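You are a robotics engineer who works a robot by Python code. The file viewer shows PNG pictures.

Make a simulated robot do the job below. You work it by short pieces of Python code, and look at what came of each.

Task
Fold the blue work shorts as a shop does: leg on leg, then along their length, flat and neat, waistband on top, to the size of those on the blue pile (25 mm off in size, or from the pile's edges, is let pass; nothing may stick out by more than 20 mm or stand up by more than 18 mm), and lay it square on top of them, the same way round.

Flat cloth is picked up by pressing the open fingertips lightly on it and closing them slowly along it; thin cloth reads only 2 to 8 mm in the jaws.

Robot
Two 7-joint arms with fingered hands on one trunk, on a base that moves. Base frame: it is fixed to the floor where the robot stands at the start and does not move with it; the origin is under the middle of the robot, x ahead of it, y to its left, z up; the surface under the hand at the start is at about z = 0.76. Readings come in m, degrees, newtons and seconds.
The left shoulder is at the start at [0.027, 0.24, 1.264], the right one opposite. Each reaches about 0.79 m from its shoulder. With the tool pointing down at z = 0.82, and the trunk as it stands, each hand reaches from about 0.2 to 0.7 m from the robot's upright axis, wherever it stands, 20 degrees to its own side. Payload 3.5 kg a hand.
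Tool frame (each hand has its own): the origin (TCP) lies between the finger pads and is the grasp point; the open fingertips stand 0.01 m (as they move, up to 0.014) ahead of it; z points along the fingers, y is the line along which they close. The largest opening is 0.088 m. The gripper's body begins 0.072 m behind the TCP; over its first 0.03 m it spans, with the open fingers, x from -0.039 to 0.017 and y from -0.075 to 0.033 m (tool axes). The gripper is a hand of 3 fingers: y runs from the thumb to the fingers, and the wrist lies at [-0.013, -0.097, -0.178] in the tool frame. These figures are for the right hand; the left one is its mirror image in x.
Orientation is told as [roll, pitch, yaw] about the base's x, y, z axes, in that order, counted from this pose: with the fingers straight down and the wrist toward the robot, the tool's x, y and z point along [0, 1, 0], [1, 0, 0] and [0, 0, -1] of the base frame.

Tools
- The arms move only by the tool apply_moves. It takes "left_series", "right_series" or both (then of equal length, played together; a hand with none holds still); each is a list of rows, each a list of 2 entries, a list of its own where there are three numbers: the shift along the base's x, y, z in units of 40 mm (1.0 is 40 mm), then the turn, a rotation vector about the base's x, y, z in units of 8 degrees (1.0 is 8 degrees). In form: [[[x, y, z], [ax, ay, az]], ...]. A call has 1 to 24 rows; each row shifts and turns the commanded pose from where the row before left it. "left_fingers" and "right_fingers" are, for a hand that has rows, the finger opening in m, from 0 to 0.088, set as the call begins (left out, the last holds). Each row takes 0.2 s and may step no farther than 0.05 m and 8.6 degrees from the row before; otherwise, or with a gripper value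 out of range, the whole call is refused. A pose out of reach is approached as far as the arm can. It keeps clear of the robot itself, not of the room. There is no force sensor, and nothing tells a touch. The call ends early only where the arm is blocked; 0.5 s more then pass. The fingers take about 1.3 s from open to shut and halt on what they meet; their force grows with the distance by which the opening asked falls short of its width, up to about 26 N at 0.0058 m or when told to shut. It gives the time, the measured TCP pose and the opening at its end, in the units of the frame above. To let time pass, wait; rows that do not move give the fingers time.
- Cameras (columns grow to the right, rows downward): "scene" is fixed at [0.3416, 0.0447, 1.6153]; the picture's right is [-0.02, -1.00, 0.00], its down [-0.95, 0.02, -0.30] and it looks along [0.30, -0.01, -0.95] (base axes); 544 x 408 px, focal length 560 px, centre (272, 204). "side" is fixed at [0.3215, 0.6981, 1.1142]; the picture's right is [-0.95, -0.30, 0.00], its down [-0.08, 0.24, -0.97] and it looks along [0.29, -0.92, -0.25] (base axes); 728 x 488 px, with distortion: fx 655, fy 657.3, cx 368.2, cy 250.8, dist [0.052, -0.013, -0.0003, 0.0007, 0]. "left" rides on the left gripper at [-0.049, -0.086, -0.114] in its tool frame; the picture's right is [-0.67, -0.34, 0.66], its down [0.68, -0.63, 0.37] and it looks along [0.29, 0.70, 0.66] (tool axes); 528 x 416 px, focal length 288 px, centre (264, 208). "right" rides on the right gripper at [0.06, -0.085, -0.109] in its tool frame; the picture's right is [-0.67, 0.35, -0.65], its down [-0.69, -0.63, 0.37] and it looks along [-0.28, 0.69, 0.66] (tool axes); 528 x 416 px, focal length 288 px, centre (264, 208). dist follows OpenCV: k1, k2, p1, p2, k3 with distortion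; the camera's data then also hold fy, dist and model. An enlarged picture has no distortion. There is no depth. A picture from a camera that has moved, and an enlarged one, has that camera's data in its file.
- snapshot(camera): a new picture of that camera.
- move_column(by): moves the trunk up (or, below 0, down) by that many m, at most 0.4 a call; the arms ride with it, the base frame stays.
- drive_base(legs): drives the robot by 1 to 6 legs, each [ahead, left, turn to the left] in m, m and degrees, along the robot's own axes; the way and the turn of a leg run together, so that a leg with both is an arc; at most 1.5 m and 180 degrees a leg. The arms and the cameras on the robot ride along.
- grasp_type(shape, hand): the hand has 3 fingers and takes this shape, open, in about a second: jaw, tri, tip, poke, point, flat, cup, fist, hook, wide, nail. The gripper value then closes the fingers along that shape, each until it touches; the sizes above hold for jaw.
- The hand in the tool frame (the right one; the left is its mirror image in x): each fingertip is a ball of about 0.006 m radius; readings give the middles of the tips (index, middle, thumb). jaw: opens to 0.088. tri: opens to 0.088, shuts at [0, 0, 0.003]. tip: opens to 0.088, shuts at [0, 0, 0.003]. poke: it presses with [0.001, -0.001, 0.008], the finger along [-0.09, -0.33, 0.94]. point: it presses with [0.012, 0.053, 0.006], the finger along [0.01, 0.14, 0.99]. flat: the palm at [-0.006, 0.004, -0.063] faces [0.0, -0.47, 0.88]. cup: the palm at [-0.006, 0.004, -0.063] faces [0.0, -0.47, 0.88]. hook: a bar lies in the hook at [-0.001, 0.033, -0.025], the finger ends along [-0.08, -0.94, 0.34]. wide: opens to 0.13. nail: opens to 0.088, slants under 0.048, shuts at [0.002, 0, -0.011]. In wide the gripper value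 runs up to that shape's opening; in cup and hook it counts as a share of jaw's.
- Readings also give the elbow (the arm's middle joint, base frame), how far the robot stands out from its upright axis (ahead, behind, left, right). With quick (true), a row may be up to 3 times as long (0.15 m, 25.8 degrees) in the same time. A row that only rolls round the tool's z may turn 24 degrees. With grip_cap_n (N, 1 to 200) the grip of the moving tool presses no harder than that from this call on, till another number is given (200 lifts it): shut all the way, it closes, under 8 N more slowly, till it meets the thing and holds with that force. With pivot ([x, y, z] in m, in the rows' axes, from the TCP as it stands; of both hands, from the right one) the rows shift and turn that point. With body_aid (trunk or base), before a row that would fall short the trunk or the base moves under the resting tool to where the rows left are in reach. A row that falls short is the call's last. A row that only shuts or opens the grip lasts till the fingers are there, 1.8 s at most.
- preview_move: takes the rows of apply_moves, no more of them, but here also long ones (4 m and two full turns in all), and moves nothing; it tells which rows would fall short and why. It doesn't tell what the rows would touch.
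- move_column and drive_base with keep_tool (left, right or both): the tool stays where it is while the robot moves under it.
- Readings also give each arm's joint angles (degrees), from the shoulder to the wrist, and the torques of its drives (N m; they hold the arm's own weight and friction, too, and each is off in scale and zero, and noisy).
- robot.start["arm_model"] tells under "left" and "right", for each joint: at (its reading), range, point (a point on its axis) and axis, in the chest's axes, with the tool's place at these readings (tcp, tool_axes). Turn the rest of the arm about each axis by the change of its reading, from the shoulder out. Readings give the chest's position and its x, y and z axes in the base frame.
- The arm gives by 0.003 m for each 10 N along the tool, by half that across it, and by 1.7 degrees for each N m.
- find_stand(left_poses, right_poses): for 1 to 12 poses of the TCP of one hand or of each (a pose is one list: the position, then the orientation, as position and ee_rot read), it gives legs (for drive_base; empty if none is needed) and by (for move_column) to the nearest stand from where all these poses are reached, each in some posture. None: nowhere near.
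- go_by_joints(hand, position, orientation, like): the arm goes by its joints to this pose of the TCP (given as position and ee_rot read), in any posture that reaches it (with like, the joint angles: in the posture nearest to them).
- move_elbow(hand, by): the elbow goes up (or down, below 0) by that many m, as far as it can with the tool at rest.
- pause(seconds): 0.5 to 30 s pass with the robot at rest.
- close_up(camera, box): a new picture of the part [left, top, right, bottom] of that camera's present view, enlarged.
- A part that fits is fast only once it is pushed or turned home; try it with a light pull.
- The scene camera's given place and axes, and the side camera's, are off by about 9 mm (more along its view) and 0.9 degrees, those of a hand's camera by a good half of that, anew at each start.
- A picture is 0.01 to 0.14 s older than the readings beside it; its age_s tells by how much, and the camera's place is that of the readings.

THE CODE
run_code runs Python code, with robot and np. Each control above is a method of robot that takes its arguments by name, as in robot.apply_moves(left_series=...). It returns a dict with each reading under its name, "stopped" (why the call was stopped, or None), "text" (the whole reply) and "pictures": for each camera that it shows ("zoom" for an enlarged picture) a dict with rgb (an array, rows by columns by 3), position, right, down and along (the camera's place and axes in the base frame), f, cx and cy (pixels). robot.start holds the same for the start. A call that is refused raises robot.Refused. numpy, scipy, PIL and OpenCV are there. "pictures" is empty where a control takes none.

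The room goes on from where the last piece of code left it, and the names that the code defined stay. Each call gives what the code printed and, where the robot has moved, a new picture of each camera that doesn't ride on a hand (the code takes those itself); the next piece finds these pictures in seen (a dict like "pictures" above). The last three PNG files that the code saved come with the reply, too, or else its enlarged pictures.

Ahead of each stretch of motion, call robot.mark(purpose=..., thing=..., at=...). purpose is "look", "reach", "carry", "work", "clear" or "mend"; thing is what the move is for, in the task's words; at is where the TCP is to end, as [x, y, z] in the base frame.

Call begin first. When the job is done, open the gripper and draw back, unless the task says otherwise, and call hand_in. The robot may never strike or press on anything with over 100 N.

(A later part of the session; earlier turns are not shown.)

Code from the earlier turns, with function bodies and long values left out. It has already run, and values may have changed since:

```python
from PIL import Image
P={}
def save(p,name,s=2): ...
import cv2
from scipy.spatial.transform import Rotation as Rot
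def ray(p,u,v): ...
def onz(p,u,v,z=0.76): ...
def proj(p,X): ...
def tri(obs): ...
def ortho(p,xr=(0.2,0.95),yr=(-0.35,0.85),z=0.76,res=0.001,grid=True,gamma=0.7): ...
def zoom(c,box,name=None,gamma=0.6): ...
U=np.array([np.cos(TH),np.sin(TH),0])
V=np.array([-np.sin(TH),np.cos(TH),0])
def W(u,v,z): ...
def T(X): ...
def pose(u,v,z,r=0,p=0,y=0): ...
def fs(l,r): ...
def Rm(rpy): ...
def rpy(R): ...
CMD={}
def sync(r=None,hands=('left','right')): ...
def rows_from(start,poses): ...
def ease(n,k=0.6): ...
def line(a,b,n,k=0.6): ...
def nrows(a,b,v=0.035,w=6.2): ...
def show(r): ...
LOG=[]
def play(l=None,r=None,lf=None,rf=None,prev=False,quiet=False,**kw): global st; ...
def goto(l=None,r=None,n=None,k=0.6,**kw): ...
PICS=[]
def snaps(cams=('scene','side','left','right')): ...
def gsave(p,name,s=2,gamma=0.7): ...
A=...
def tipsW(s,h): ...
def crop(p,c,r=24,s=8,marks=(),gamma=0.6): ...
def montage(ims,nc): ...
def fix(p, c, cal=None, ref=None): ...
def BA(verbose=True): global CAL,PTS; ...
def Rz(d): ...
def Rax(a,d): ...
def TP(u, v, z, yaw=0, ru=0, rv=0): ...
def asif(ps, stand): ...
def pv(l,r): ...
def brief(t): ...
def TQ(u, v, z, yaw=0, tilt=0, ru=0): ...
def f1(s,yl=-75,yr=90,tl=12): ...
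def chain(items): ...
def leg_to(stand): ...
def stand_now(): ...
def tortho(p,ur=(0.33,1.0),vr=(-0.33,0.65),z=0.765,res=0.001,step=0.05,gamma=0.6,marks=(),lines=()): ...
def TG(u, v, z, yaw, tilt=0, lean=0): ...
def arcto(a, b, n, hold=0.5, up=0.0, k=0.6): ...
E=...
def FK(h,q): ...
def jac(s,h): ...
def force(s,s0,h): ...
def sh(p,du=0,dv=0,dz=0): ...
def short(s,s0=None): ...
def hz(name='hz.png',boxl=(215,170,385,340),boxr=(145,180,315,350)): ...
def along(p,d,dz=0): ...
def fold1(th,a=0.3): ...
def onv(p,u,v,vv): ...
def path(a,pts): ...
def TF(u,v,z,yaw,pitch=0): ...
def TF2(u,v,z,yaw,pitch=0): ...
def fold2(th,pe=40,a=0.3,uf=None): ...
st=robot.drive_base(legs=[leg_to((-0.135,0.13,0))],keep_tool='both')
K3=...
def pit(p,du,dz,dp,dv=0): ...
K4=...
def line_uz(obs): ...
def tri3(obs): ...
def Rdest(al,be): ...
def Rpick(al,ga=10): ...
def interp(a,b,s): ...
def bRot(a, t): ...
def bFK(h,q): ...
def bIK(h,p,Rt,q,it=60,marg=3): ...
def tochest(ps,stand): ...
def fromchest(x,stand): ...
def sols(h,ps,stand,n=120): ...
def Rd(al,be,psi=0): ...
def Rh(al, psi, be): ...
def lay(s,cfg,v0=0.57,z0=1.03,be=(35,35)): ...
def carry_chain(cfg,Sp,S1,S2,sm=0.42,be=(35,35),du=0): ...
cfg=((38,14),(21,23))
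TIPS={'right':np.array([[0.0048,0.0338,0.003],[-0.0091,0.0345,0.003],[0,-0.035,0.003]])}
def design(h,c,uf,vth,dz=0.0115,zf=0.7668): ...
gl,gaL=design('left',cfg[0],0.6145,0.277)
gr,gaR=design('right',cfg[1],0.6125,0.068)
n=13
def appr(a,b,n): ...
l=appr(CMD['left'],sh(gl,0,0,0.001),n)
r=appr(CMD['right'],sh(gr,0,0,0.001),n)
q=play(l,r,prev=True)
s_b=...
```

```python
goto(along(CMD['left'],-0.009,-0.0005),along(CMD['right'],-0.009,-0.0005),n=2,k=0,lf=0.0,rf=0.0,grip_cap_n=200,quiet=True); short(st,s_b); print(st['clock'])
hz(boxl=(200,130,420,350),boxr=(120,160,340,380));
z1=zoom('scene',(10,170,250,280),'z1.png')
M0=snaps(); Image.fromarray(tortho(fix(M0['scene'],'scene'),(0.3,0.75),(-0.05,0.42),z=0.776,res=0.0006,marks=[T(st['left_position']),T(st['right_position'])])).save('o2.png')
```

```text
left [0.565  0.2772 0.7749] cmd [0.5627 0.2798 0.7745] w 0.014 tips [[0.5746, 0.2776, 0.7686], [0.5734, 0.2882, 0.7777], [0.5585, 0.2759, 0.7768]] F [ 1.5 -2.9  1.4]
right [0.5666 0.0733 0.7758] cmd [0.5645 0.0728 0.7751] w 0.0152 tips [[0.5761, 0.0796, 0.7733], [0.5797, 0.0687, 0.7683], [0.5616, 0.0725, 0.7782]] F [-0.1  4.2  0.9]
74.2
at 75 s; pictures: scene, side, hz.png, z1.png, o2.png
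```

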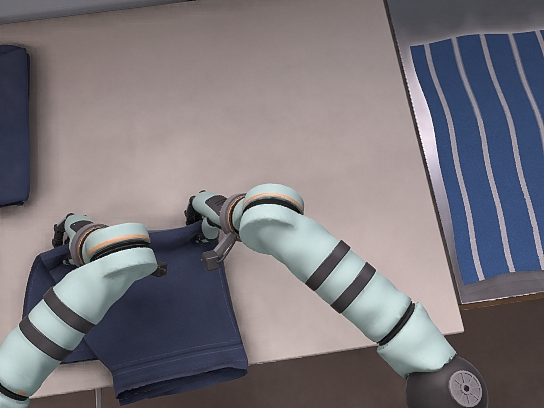

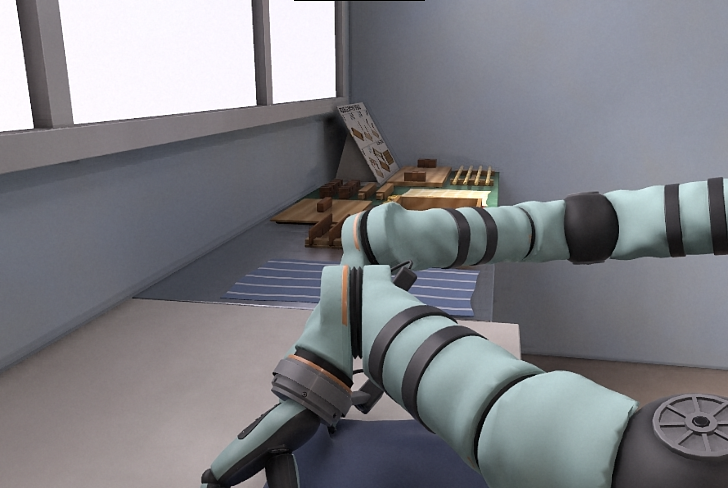

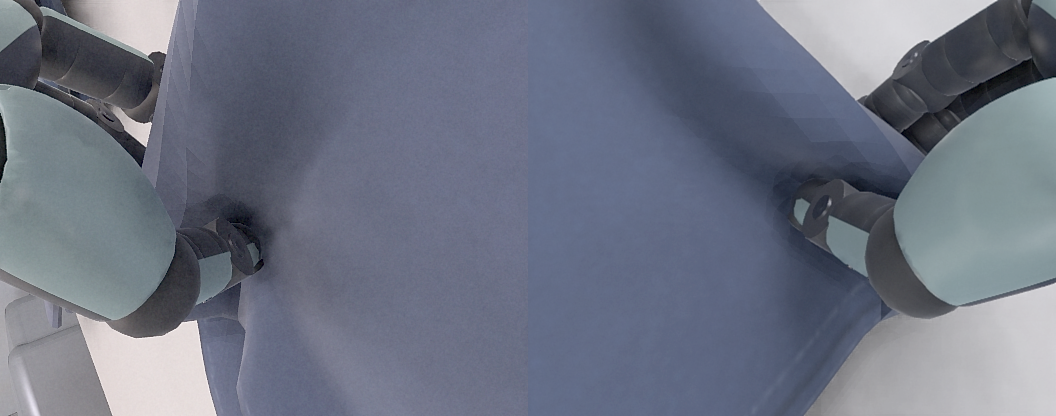

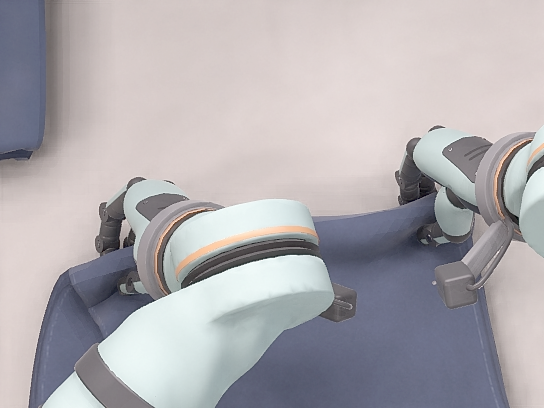

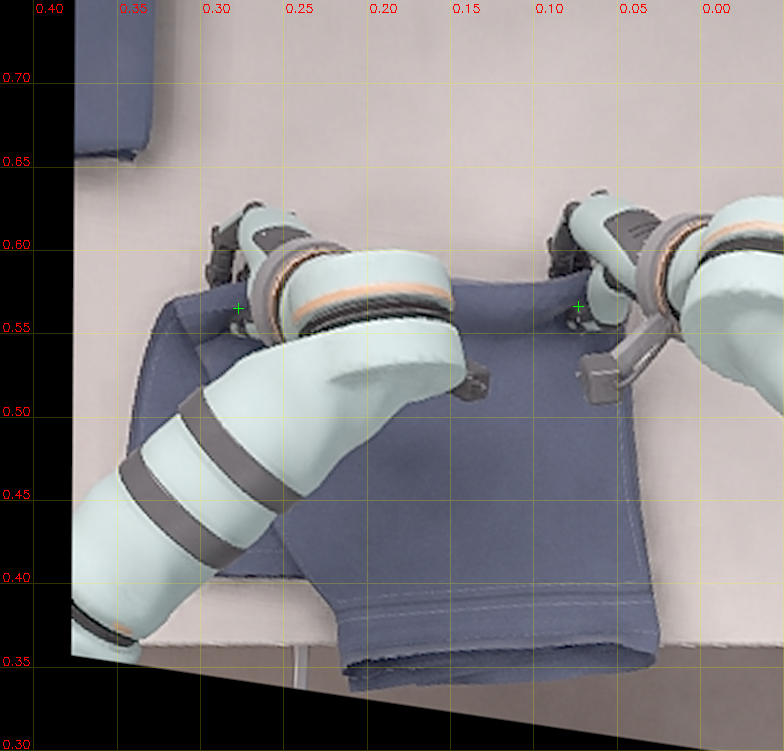

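```python
g3L,g3R=CMD['left'],CMD['right']
def lift(s):
    return tuple((g[0]+W(-0.09*np.sin(s*np.pi/2),0,0.28*s),Rax(V,20*s)@g[1]) for g in (g3L,g3R))
ps=[lift(s) for s in ease(15,0.8)]
l,r=[p[0] for p in ps],[p[1] for p in ps]
q=play(l,r,prev=True)
if 'every row' in q['text']:
    robot.mark(purpose='carry',thing='folded blue work shorts',at=[float(x) for x in W(0.68,0.358,0.81)])
    play(l,r)
    M1=snaps(); gsave(M1['left'],'l.png'); gsave(M1['right'],'r.png')
```

```text
every row is in reach
left fingertips at the last pose, as now bent (base frame): [[0.441, 0.337, 1.045], [0.442, 0.349, 1.054], [0.429, 0.336, 1.058]]
right fingertips at the last pose, as now bent (base frame): [[0.468, 0.142, 1.05], [0.471, 0.13, 1.045], [0.458, 0.133, 1.059]]
t 78.7 stopped None
left pos [0.4358, 0.3355, 1.0537] uvz [0.4744 0.2782 1.0537] rot [44.9, 26.2, 22.7] w 0.002 
   q [146.7, 32.6, -110.7, 53.0, 158.8, -145.9, 84.2] tau [13.66, 5.79, 2.92, -3.71, -0.54, -0.62, 0.05] elbow [0.206, 0.366, 1.184] 
   tips [[-0.0041, 0.007, 0.0025], [0.01, 0.0069, 0.004], [0.0013, -0.0102, 0.0034]]
right pos [0.4637, 0.1324, 1.0547] uvz [0.4766 0.0732 1.0547] rot [32.3, 24.8, 32.6] w 0.0028 
   q [121.6, 48.2, -60.3, 60.1, 151.5, -112.8, 75.9] tau [14.08, 5.57, 5.38, 0.0, 0.1, 0.34, 0.0] elbow [0.303, -0.148, 1.102] 
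   tips [[0.004, 0.0092, 0.0037], [-0.0099, 0.0074, 0.0025], [0.0032, -0.0067, 0.0016]]
base [-0.1462, 0.1079, 7.5] chest [-0.0657, 0.1198, 0.994] [[0.9287, 0.1201, -0.3507], [-0.1281, 0.9918, 0.0004], [0.3479, 0.0446, 0.9365]] out [0.68, 0.26, 0.29, 0.39] [-0.089, 0.366]
at 80 s; pictures: scene, side, l.png, r.png
```

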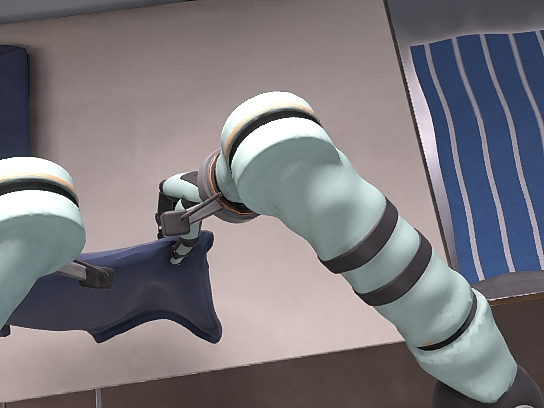

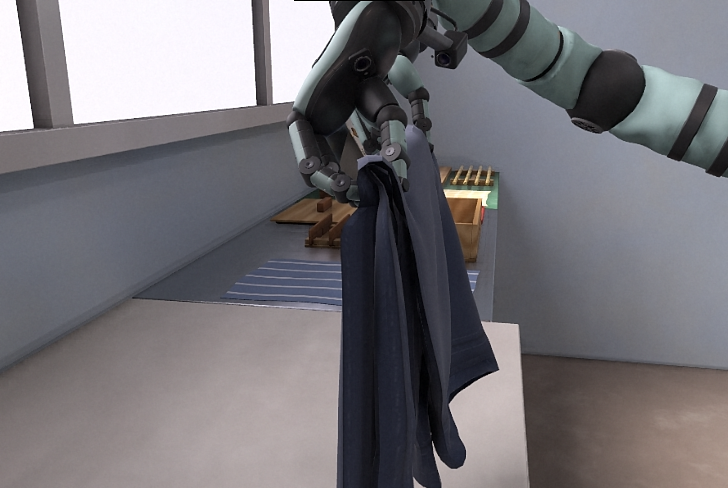

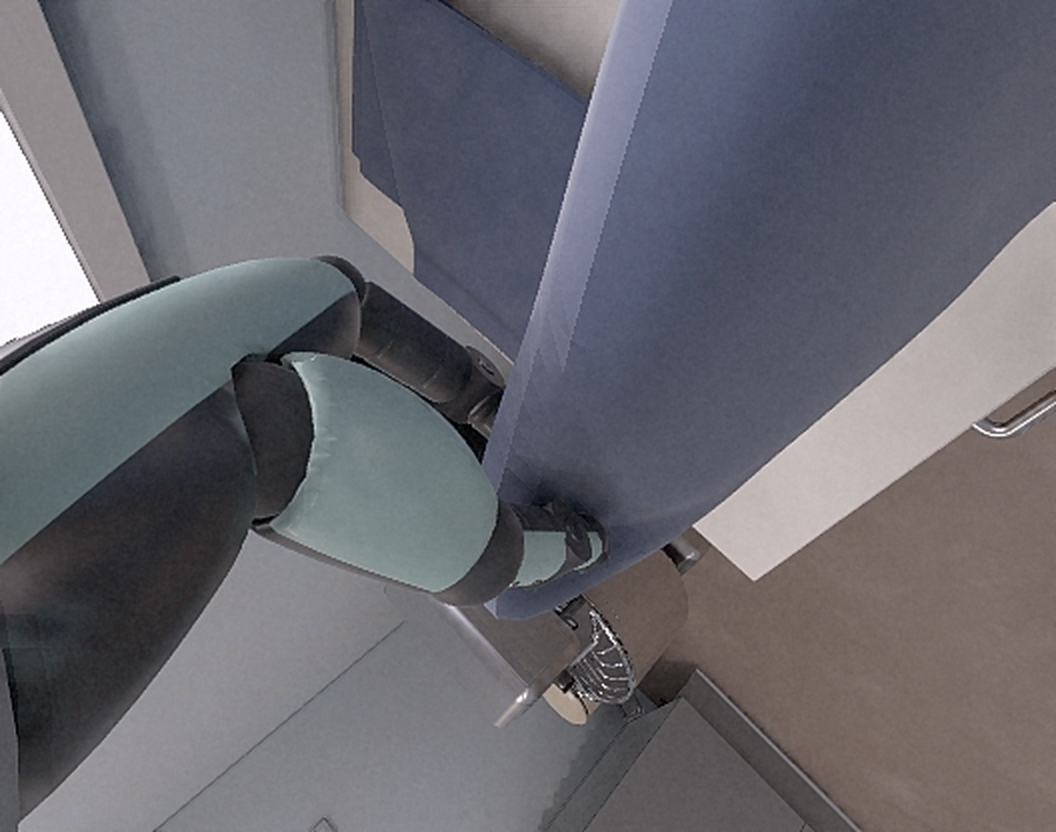

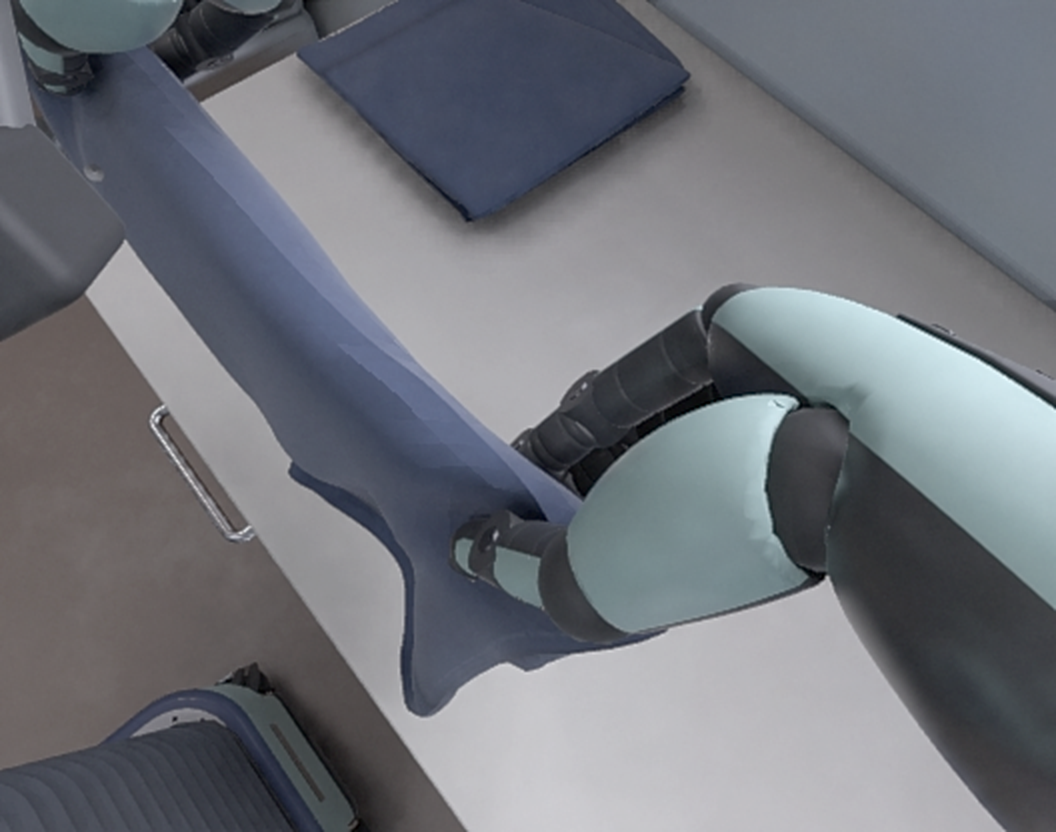

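```python
z1=zoom('side',(290,110,470,230),'z1.png')
print('waist c corner',tri3([(M1,'side',498.5,370),(M1,'scene',215,343),(M1,'right',211,357)]))
print('waist o corner',tri3([(M1,'side',456,468),(M1,'scene',98,342),(M1,'right',146,235)]))
print('nose R',tri3([(M1,'side',411,124),(M1,'scene',210,231)]))
print('nose L',tri3([(M1,'side',362,156),(M1,'left',248,305)]))
print('pile near-left',tri3([(M1,'right',148.5,27),(P,'left',180,349.5)]))
print('pile near-right',tri3([(M1,'right',236,108),(P,'scene',27,199.5)]))
print('pile far-right',tri3([(M1,'right',345,37.5),(P,'scene',25.5,48.5),(A,'left',282,330.5)]))
Image.fromarray(np.hstack([tortho(fix(M1[c],c),(0.62,1.0),(0.29,0.63),0.791,0.0006,0.02) for c in ('left','right')])).save('o1.png')
SD=(0.09,0.585,-27)
d_sp=T(g3L[0])[1]-T(g3R[0])[1]; print('spacing',d_sp,T(g3L[0]),T(g3R[0]))
def lay3(s,uR=0.682,v0=0.58,z0=1.025,v1=0.358,z1=0.812,be=(45,20),bulge=0.015,dz=0):
    v=v0+(v1-v0)*s; z=z0+(z1-z0)*s+dz; b=be[0]+(be[1]-be[0])*s; k=bulge*np.sin(np.pi*s); v-=k*0.7; z+=k*0.7
    return (W(uR+d_sp,v,z),Rz(-90)@Rh(*cfg[0],b)),(W(uR,v,z),Rz(-90)@Rh(*cfg[1],b))
def swing(a,b,n,k=0.8):
    # both hands as one rigid pair about the vertical, each also tilting
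    ma=(a[0][0]+a[1][0])/2; mb=(b[0][0]+b[1][0])/2; da=a[0][0]-a[1][0]; db=b[0][0]-b[1][0]
    ang=np.degrees(np.arctan2(da[0]*db[1]-da[1]*db[0],da[:2]@db[:2])); out=([],[])
    for s in ease(n,k):
        m=ma+(mb-ma)*s; d=Rz(ang*s)@(da+(Rz(-ang)@db-da)*s)
        for i,sg in ((0,.5),(1,-.5)):
            rv=Rot.from_matrix(Rz(-ang)@b[i][1]@a[i][1].T).as_rotvec()
            out[i].append((m+sg*d,Rz(ang*s)@Rot.from_rotvec(rv*s).as_matrix()@a[i][1]))
    return out
tgt=tuple(asif(p,SD) for p in lay3(0,dz=0.035)); print([T(p[0]) for p in tgt])
l,r=swing((CMD['left'],CMD['right']),tgt,8)
e=lay3(1); rel=tuple((p[0]+W(0,-0.06,0.0),Rax(U,-20)@p[1]) for p in e)
l2,r2=chain([(lay3(s),SD) for s in (0,0.2,0.4,0.6,0.8,1)]+[(rel,SD)])
print(pv(l+l2,r+r2))
```

```text
waist c corner (array([0.3973, 0.0587, 0.8457]), [[-1.1, 0.3], [2.0, -1.5], [-3.6, -0.3]])
waist o corner (array([0.4232, 0.2186, 0.8388]), [[4.9, 0.5], [-0.8, -1.8], [1.1, -0.1]])
nose R (array([0.4875, 0.0338, 1.0748]), [[-0.2, -0.1], [0.0, 0.2]])
nose L (array([0.4739, 0.3121, 1.0744]), [[6.8, 5.0], [-7.9, -1.5]])
pile near-left (array([0.6496, 0.5884, 0.7893]), [[0.2, 0.6], [-0.5, 0.1]])
pile near-right (array([0.6504, 0.322 , 0.8045]), [[0.1, -0.0], [-0.1, 0.1]])
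pile far-right (array([0.9236, 0.3247, 0.7923]), [[-0.4, 0.3], [-0.4, -0.0], [-0.2, -0.6]])
spacing 0.2069792570774049 [0.5627 0.2798 0.7745] [0.5645 0.0728 0.7751]
[array([0.5808, 0.4874, 1.06  ]), array([0.3968, 0.3925, 1.06  ])]
['every row is in reach']
at 80 s; pictures: scene, side, z1.png, o1.png
```

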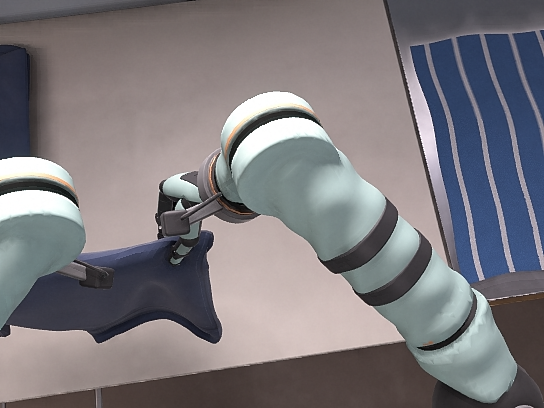

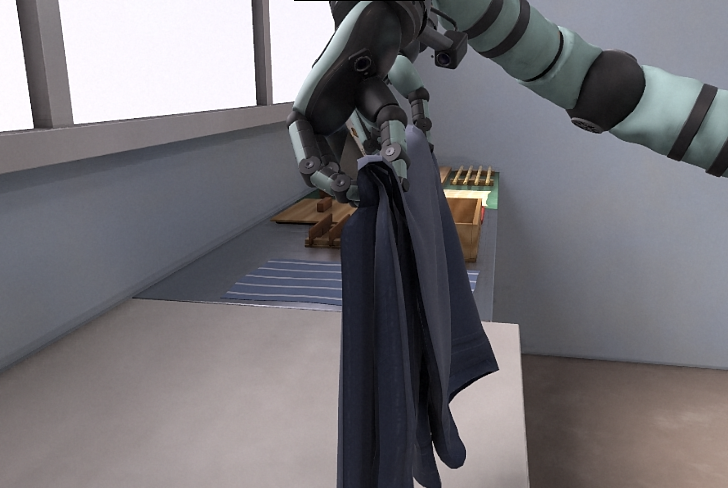

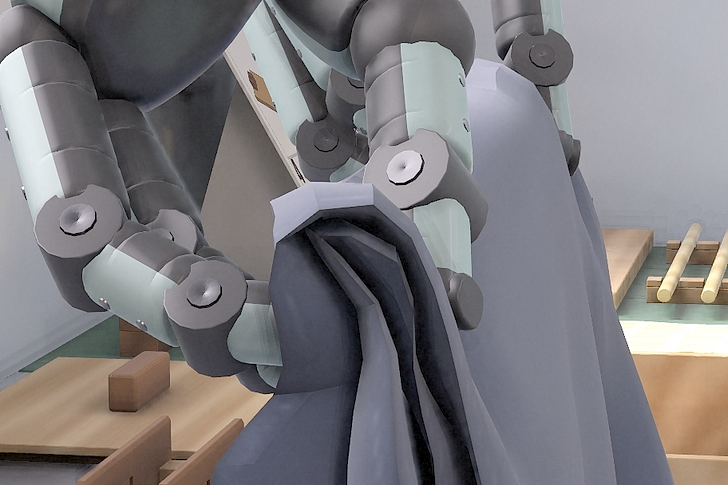

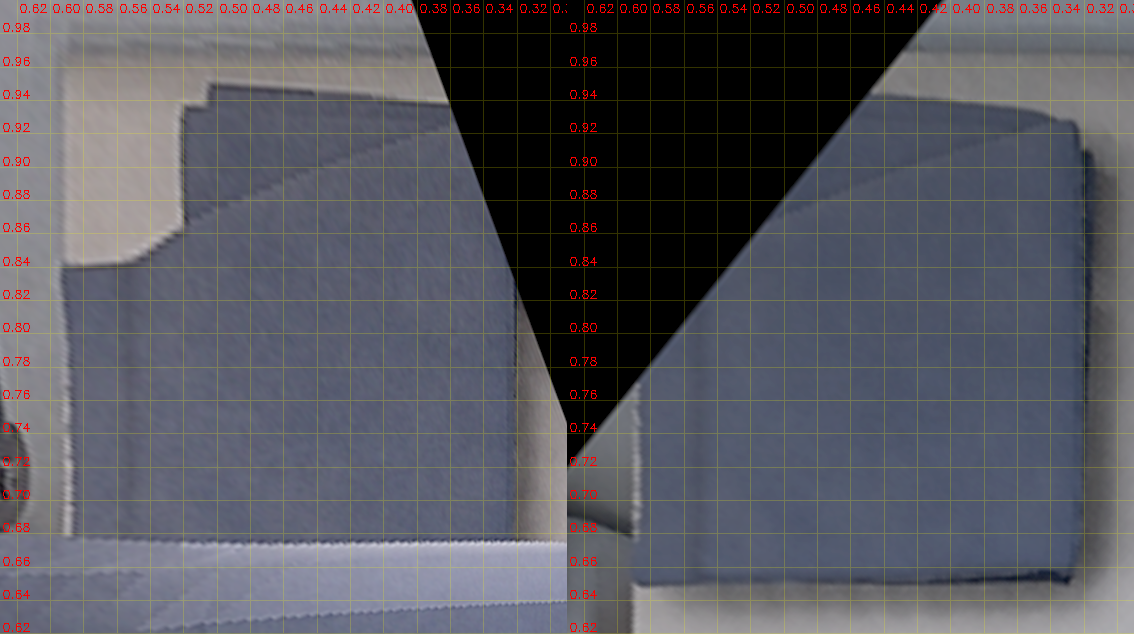

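```python
tgt=tuple(asif(p,SD) for p in lay3(0,uR=0.684,dz=0.035))
l,r=swing((CMD['left'],CMD['right']),tgt,17)
q=play(l,r,prev=True)
if 'every row' in q['text']:
    robot.mark(purpose='carry',thing='folded blue work shorts',at=[float(x) for x in W(0.684,0.358,0.812)])
    play(l,r); 
    lg=leg_to(SD); print(lg)
    # clearance of the trunk's plate from the table along the arc
    bx,by,bh=st['robot x, y, heading']; plate=np.array([[.226,.08],[.226,-.08],[.21,.125],[.21,-.125],[.17,.165],[.17,-.165]])
    for s in np.linspace(0.25,1,4):
        th=np.radians(lg[2])*s; Vm=np.array([[np.sin(th),-(1-np.cos(th))],[1-np.cos(th),np.sin(th)]])/th
        b=np.array([bx,by,0])+Rz(bh)@np.r_[Vm@(np.array(lg[:2])*s),0]; pp=np.array([T(b+Rz(bh+np.degrees(th))@np.r_[x,0]) for x in plate]); print(T(b).round(3),pp[pp[:,0].argmax()].round(3))
    M2=snaps()
```

```text
every row is in reach
left fingertips at the last pose, as now bent (base frame): [[0.519, 0.556, 1.051], [0.53, 0.559, 1.058], [0.513, 0.564, 1.065]]
right fingertips at the last pose, as now bent (base frame): [[0.356, 0.443, 1.054], [0.345, 0.436, 1.049], [0.344, 0.446, 1.065]]
t 84.1 stopped None
left pos [0.518, 0.558, 1.0589] uvz [0.5839 0.4887 1.0589] rot [51.7, 43.5, -36.1] w 0.0008 
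   q [121.9, 59.8, -69.9, 61.3, 101.9, -115.7, -16.9] tau [13.43, 3.25, 5.12, -0.97, -0.69, 0.0, -0.09] elbow [0.192, 0.524, 1.107] 
   tips [[-0.0045, 0.0086, 0.0032], [0.008, 0.0069, 0.0038], [-0.0024, -0.0084, 0.003]]
right pos [0.3483, 0.4422, 1.0593] uvz [0.401  0.3951 1.0593] rot [42.1, 40.3, -24.7] w 0.002 
   q [145.2, 14.0, -80.7, 56.1, 131.0, -81.4, 159.5] tau [11.98, 7.35, 5.04, -1.72, 0.11, 0.41, -0.02] elbow [0.234, 0.045, 1.163] 
   tips [[0.004, 0.0092, 0.0037], [-0.0099, 0.0074, 0.0025], [0.0016, -0.0063, 0.0013]]
base [-0.1462, 0.1079, 7.5] chest [-0.0665, 0.1218, 0.9941] [[0.929, 0.1194, -0.3502], [-0.1281, 0.9918, -0.0017], [0.3471, 0.0465, 0.9367]] out [0.74, 0.26, 0.43, 0.3] [-0.089, 0.366]
[0.11045210875540824, 0.5031021421351152, -27.3]
[-0.097  0.249  0.   ] [0.136 0.303 0.   ]
[-0.048  0.368  0.   ] [0.19  0.394 0.   ]
[0.014 0.481 0.   ] [0.255 0.526 0.   ]
[0.09  0.585 0.   ] [0.334 0.601 0.   ]
at 86 s; pictures: scene, side
```

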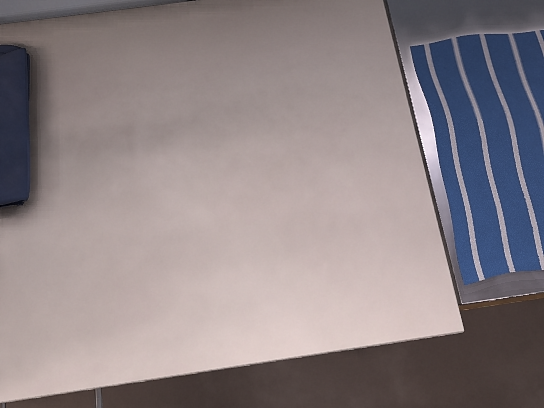

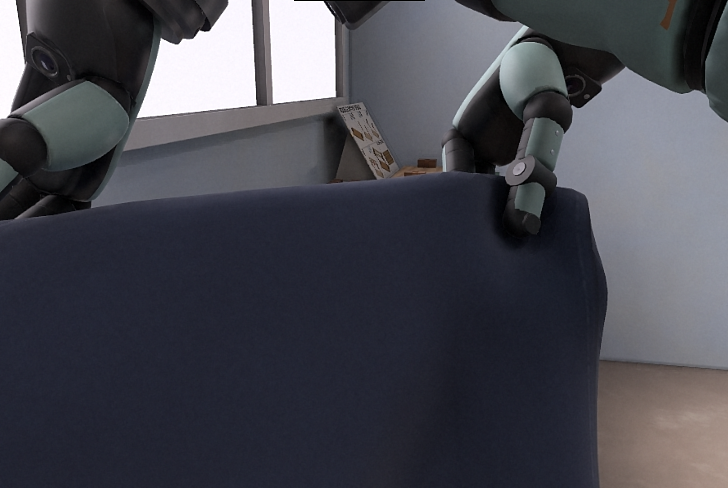

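```python
cp=fix(P['side'],'side')['position']; print(T(cp))
for i,pi in enumerate(PICS):
    for c in ('left','right'):
        if c in pi:
            for z in (1.114,0.9):
                uv=proj(fix(pi[c],c),[cp[0],cp[1],z])
                if 0<uv[0]<528 and 0<uv[1]<416: print(i,c,z,uv.round(0))
print([i for i,pi in enumerate(PICS) if pi is M1 or pi is M2])
gsave(M2['left'],'l.png'); gsave(M2['right'],'r.png')
```

```text
[0.4085 0.652  1.1168]
7 right 0.9 [297.  71.]
8 right 0.9 [298.  71.]
11 right 0.9 [363.  21.]
20 left 0.9 [313. 330.]
21 right 0.9 [ 75. 310.]
[20, 21]
at 86 s; pictures: l.png, r.png
```

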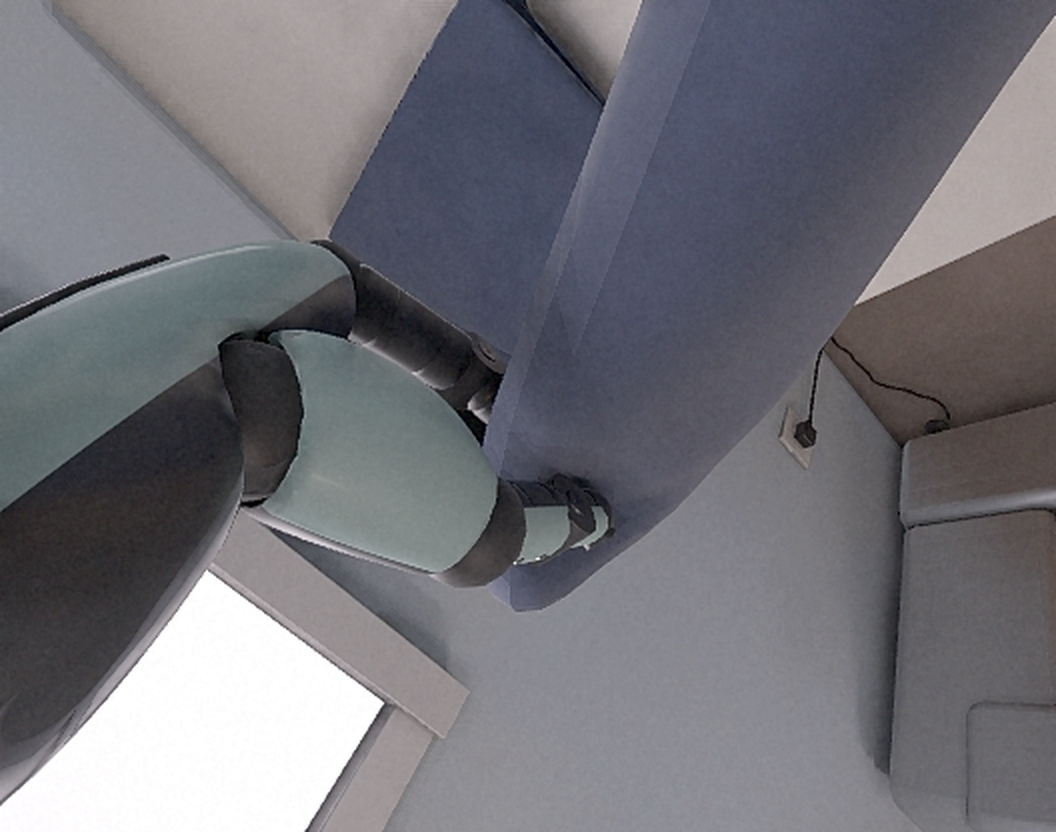

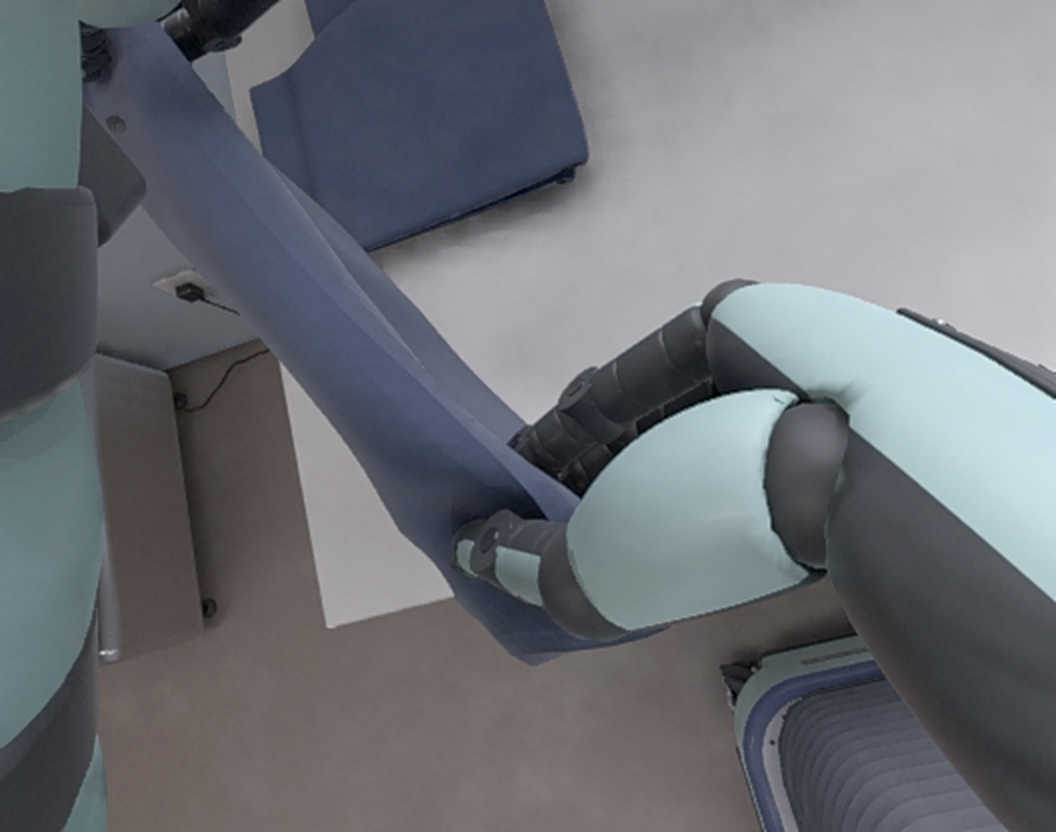

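```python
bx,by,bh=st['robot x, y, heading']
def inb(X): return (Rz(-bh)@(X-[bx,by,0])).round(3)
X,e=tri([(fix(M1['right'],'right'),128,332),(fix(M2['right'],'right'),361,334)]); print(inb(X),e)
for z in (0.1,0.15,0.2,0.25):
    print(z,'M2',[inb(onz(fix(M2['right'],'right'),u/2,v/2,z))[:2].tolist() for u,v in [(722,667),(722,690),(760,660),(850,637),(735,720),(755,830)]])
    print(z,'M1',[inb(onz(fix(M1['right'],'right'),u/2,v/2,z))[:2].tolist() for u,v in [(256,664),(240,668),(275,690),(355,800),(190,690),(110,735)]])
def cr(pi,c,box,s=4): 
    return cv2.resize((255*(pi[c]['rgb'][box[1]:box[3],box[0]:box[2]]/255.)**0.5).astype(np.uint8),None,fx=s,fy=s,interpolation=cv2.INTER_CUBIC)
Image.fromarray(montage([cr(E,'right',(0,236,160,416),3),cr(K3,'right',(40,236,200,416),3),cr(K4,'right',(100,236,260,416),3),cr(K4,'left',(300,236,460,416),3),cr(M2,'right',(330,236,490,416),3),cr(M1,'right',(40,236,200,416),3)],3)).save('m.png')
```

```text
[0.219 0.19  0.056] [array([ 0.2, -0.2]), array([0.1, 0.2])]
0.1 M2 [[0.234, 0.191], [0.198, 0.203], [0.231, 0.127], [0.235, -0.025], [0.148, 0.197], [-0.02, 0.22]]
0.1 M1 [[0.233, 0.18], [0.209, 0.192], [0.235, 0.124], [0.241, -0.098], [0.128, 0.219], [-0.003, 0.246]]
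0.15 M2 [[0.247, 0.193], [0.213, 0.204], [0.245, 0.132], [0.249, -0.013], [0.165, 0.199], [0.005, 0.22]]
0.15 M1 [[0.249, 0.168], [0.227, 0.18], [0.251, 0.115], [0.257, -0.097], [0.15, 0.205], [0.024, 0.231]]
0.2 M2 [[0.261, 0.195], [0.228, 0.206], [0.259, 0.137], [0.262, -0.001], [0.183, 0.201], [0.03, 0.221]]
0.2 M1 [[0.266, 0.157], [0.244, 0.168], [0.267, 0.106], [0.273, -0.096], [0.171, 0.192], [0.051, 0.217]]
0.25 M2 [[0.274, 0.197], [0.243, 0.207], [0.272, 0.141], [0.276, 0.011], [0.2, 0.202], [0.055, 0.222]]
0.25 M1 [[0.282, 0.145], [0.262, 0.156], [0.284, 0.097], [0.289, -0.094], [0.192, 0.179], [0.079, 0.202]]
at 86 s; pictures: m.png
```

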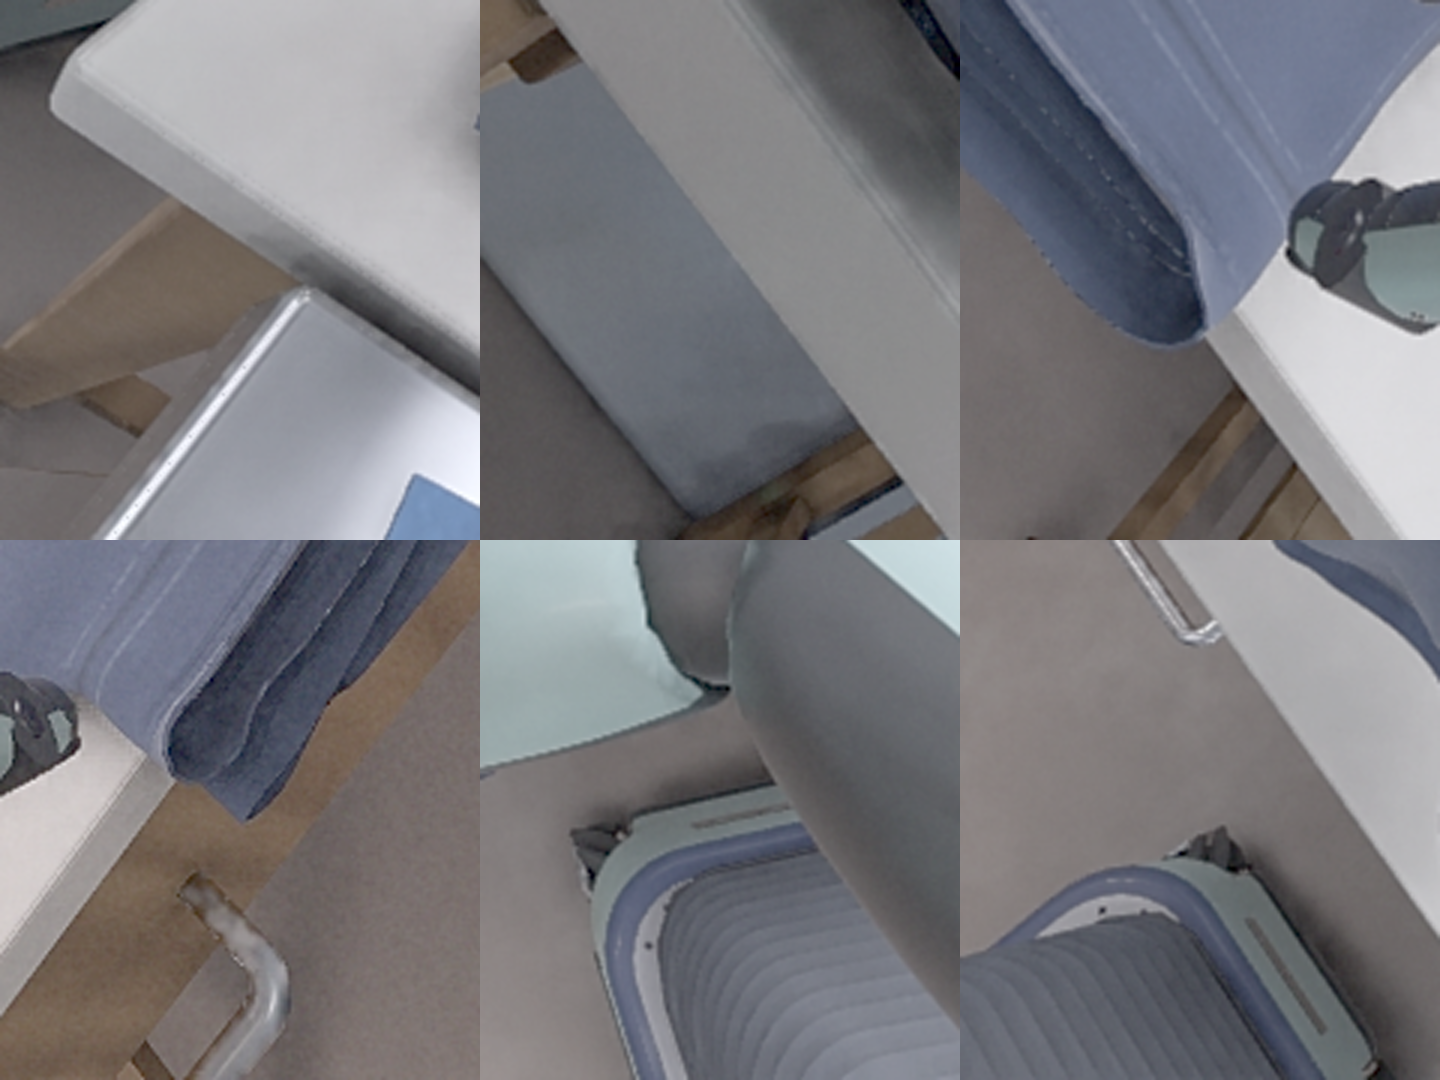

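```python
pe=fix(E['right'],'right'); print(T(pe['position']))
for vv in (-0.29,-0.275,-0.26,-0.245):
    print(vv,[T(onv(pe,u/3,236+v/3,vv)).round(3).tolist() for u,v in [(172,198),(0,350),(182,205),(30,350),(200,355),(10,405)]])
pk=fix(K4['right'],'right'); print(T(pk['position']))
for vv in (-0.26,-0.22):
    print(vv,[T(onv(pk,100+(u-960)/3,236+v/3,vv)).round(3).tolist() for u,v in [(1235,385),(1110,538),(1248,402),(1140,538)]])
pl=fix(K4['left'],'left'); print(T(pl['position']))
for vv in (0.55,0.59): print(vv,[T(onv(pl,300+u/3,236+(v-540)/3,vv)).round(3).tolist() for u,v in [(140,1040),(160,1075),(130,1060)]])
```

```text
[ 0.3813 -0.3389  0.8957]
-0.29 [[0.386, -0.29, 0.688], [0.386, -0.29, 0.308], [0.388, -0.29, 0.688], [0.394, -0.29, 0.366], [0.426, -0.29, 0.563], [0.418, -0.29, 0.05]]
-0.275 [[0.387, -0.275, 0.624], [0.388, -0.275, 0.128], [0.39, -0.275, 0.624], [0.399, -0.275, 0.204], [0.439, -0.275, 0.461], [0.429, -0.275, -0.209]]
-0.26 [[0.388, -0.26, 0.56], [0.389, -0.26, -0.052], [0.392, -0.26, 0.56], [0.403, -0.26, 0.041], [0.453, -0.26, 0.36], [0.44, -0.26, -0.469]]
-0.245 [[0.39, -0.245, 0.497], [0.391, -0.245, -0.232], [0.394, -0.245, 0.496], [0.407, -0.245, -0.121], [0.466, -0.245, 0.258], [0.452, -0.245, -0.728]]
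[0.2755 0.1013 0.969 ]
-0.26 [[0.604, -0.26, 0.111], [0.449, -0.26, 0.113], [0.585, -0.26, 0.16], [0.455, -0.26, 0.161]]
-0.22 [[0.567, -0.22, 0.206], [0.43, -0.22, 0.208], [0.551, -0.22, 0.25], [0.435, -0.22, 0.251]]
[0.2626 0.1708 0.9795]
0.55 [[0.493, 0.55, 0.208], [0.464, 0.55, 0.217], [0.48, 0.55, 0.243]]
0.59 [[0.517, 0.59, 0.126], [0.486, 0.59, 0.136], [0.502, 0.59, 0.165]]
at 86 s; pictures: none, as the robot has not moved
```

```python
def legclear(sd):
    out=np.array([[.255,-.12],[.255,0],[.255,.11],[.245,.14],[.238,.19],[.2,.21],[.1,.225]]); pts=np.vstack([np.linspace(out[i],out[i+1],10) for i in range(len(out)-1)])
    p=pts@Rz(sd[2])[:2,:2].T+sd[:2]; d=np.maximum(np.maximum([0.387,0.555]-p,p-[0.435,0.61]),0); return np.linalg.norm(d,axis=1).min().round(3)
def lay_ok(sd,uR=0.687,**k):
    e=lay3(1,uR,**k); rel=tuple((p[0]+W(0,-0.055,0.0),Rax(U,-20)@p[1]) for p in e)
    return brief(pv(*chain([(lay3(s,uR,**k),sd) for s in (0,0.2,0.4,0.6,0.8,1)]+[(rel,sd)])))
for sd in [(0.09,0.585,-27),(0.072,0.585,-27),(0.072,0.57,-27),(0.078,0.57,-24),(0.078,0.60,-28),(0.085,0.62,-30),(0.075,0.555,-24)]:
    print(sd,legclear(sd),lay_ok(sd))
```

```text
(0.09, 0.585, -27) 0.011 OK
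(0.072, 0.585, -27) 0.028 left hand would fall short: row 7 (row 7: the arm is stretched; short by 0.029 m and 10.0 degrees
(0.072, 0.57, -27) 0.023 right hand would fall short: row 1 (row 1: the arm would meet the robot's body; short by 0.027 m and 0.0 degrees; anothe
(0.078, 0.57, -24) 0.024 left hand would fall short: row 7 (row 7: the arm is stretched; short by 0.019 m and 7.0 degrees
(0.078, 0.6, -28) 0.025 left hand would fall short: row 7 (row 7: the arm is stretched; short by 0.029 m and 11.0 degrees
(0.085, 0.62, -30) 0.021 OK
(0.075, 0.555, -24) 0.023 OK
at 86 s; pictures: scene, side
```

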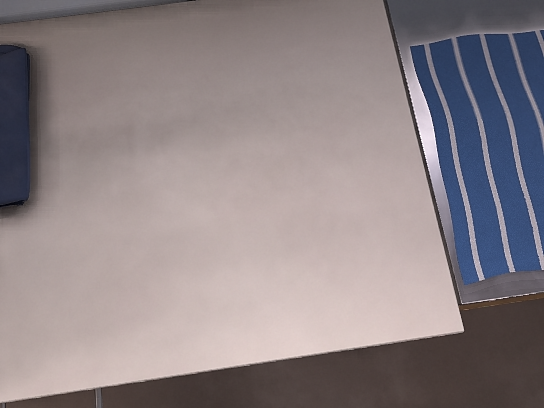

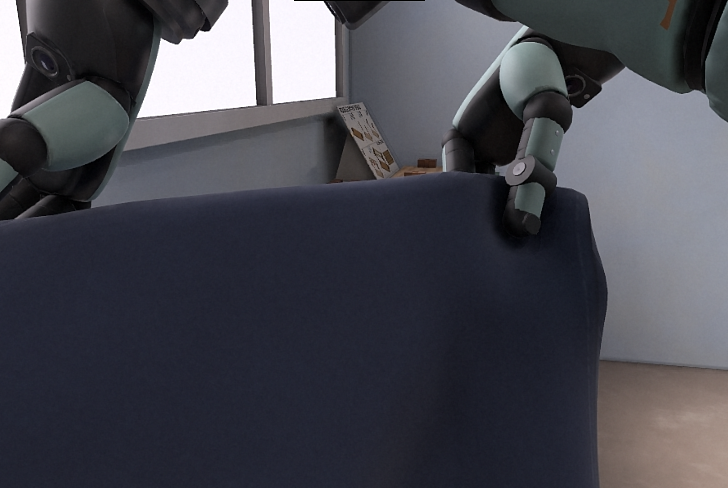

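```python
from scipy.interpolate import PchipInterpolator
KEY=np.array([(0.58,1.06,45),(0.578,1.02,45),(0.566,0.968,44),(0.548,0.949,43),(0.515,0.932,40),(0.44,0.879,31),(0.385,0.834,23),(0.358,0.812,20)])
SS=np.r_[0,np.cumsum(np.linalg.norm(np.diff(KEY[:,:2],axis=0),axis=1))]; SS/=SS[-1]; KP=PchipInterpolator(SS,KEY)
def lay4(s,uR=0.684):
    v,z,b=KP(s); return (W(uR+d_sp,v,z),Rz(-90)@Rh(*cfg[0],b)),(W(uR,v,z),Rz(-90)@Rh(*cfg[1],b))
def lay_ok(sd,uR=0.687):
    e=lay4(1,uR); rel=((e[0][0]+W(-0.012,-0.05,0.0),Rax(U,-25)@e[0][1]),(e[1][0]+W(0,-0.05,0.0),Rax(U,-15)@e[1][1]))
    return brief(pv(*chain([(lay4(s,uR),sd) for s in SS]+[(rel,sd)])))
for sd in [(0.075,0.555,-24),(0.076,0.57,-25),(0.076,0.585,-27),(0.08,0.60,-28.5),(0.085,0.62,-30),(0.09,0.64,-33),(0.08,0.55,-21)]:
    print(sd,legclear(sd),lay_ok(sd))
```

```text
(0.075, 0.555, -24) 0.023 OK
(0.076, 0.57, -25) 0.024 OK
(0.076, 0.585, -27) 0.024 OK
(0.08, 0.6, -28.5) 0.022 OK
(0.085, 0.62, -30) 0.021 OK
(0.09, 0.64, -33) 0.018 OK
(0.08, 0.55, -21) 0.024 OK
at 86 s; pictures: scene, side
```

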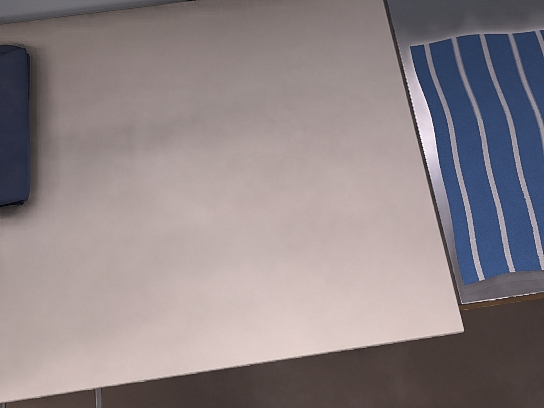

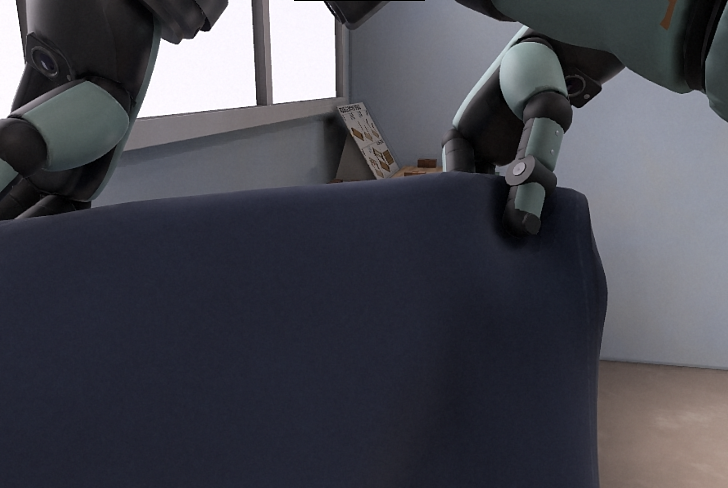

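```python
SD=(0.076,0.58,-26.5)
robot.mark(purpose='carry',thing='folded blue work shorts',at=[float(x) for x in W(0.684,0.358,0.812)])
st=robot.drive_base(legs=[leg_to(SD)]); LOG.append(st); show(st); sync(); print(stand_now(),legclear(stand_now()))
M3=snaps(); gsave(M3['left'],'l.png'); gsave(M3['right'],'r.png')
```

```text
t 89.1 stopped None
left pos [0.7969, 0.6995, 1.0597] uvz [0.8783 0.5941 1.0597] rot [51.9, 43.6, -62.5] w 0.0008 
   q [121.9, 59.7, -70.0, 61.3, 101.8, -115.8, -16.8] tau [13.26, 4.34, 4.99, -1.12, -0.72, 0.0, -0.07] elbow [0.49, 0.815, 1.107] 
   tips [[-0.0046, 0.0082, 0.0042], [0.008, 0.0069, 0.0038], [-0.0015, -0.0076, 0.0025]]
right pos [0.5934, 0.6716, 1.0598] uvz [0.6729 0.5919 1.0598] rot [42.3, 40.4, -51.0] w 0.002 
   q [145.1, 14.2, -80.7, 56.4, 130.9, -81.3, 159.6] tau [12.16, 7.48, 5.41, -1.73, 0.27, 0.27, -0.1] elbow [0.315, 0.367, 1.163] 
   tips [[0.004, 0.0092, 0.0037], [-0.0099, 0.0074, 0.0025], [0.0025, -0.0067, 0.002]]
base [0.0025, 0.5969, -18.9] chest [0.0796, 0.5696, 0.9942] [[0.8853, -0.3062, -0.3499], [0.3267, 0.9451, -0.0005], [0.3308, -0.1138, 0.9368]] out [0.74, 0.26, 0.43, 0.3] [-0.088, 0.367]
(np.float64(0.0773), np.float64(0.5919), -26.1) 0.027
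at 92 s; pictures: scene, side, l.png, r.png
```

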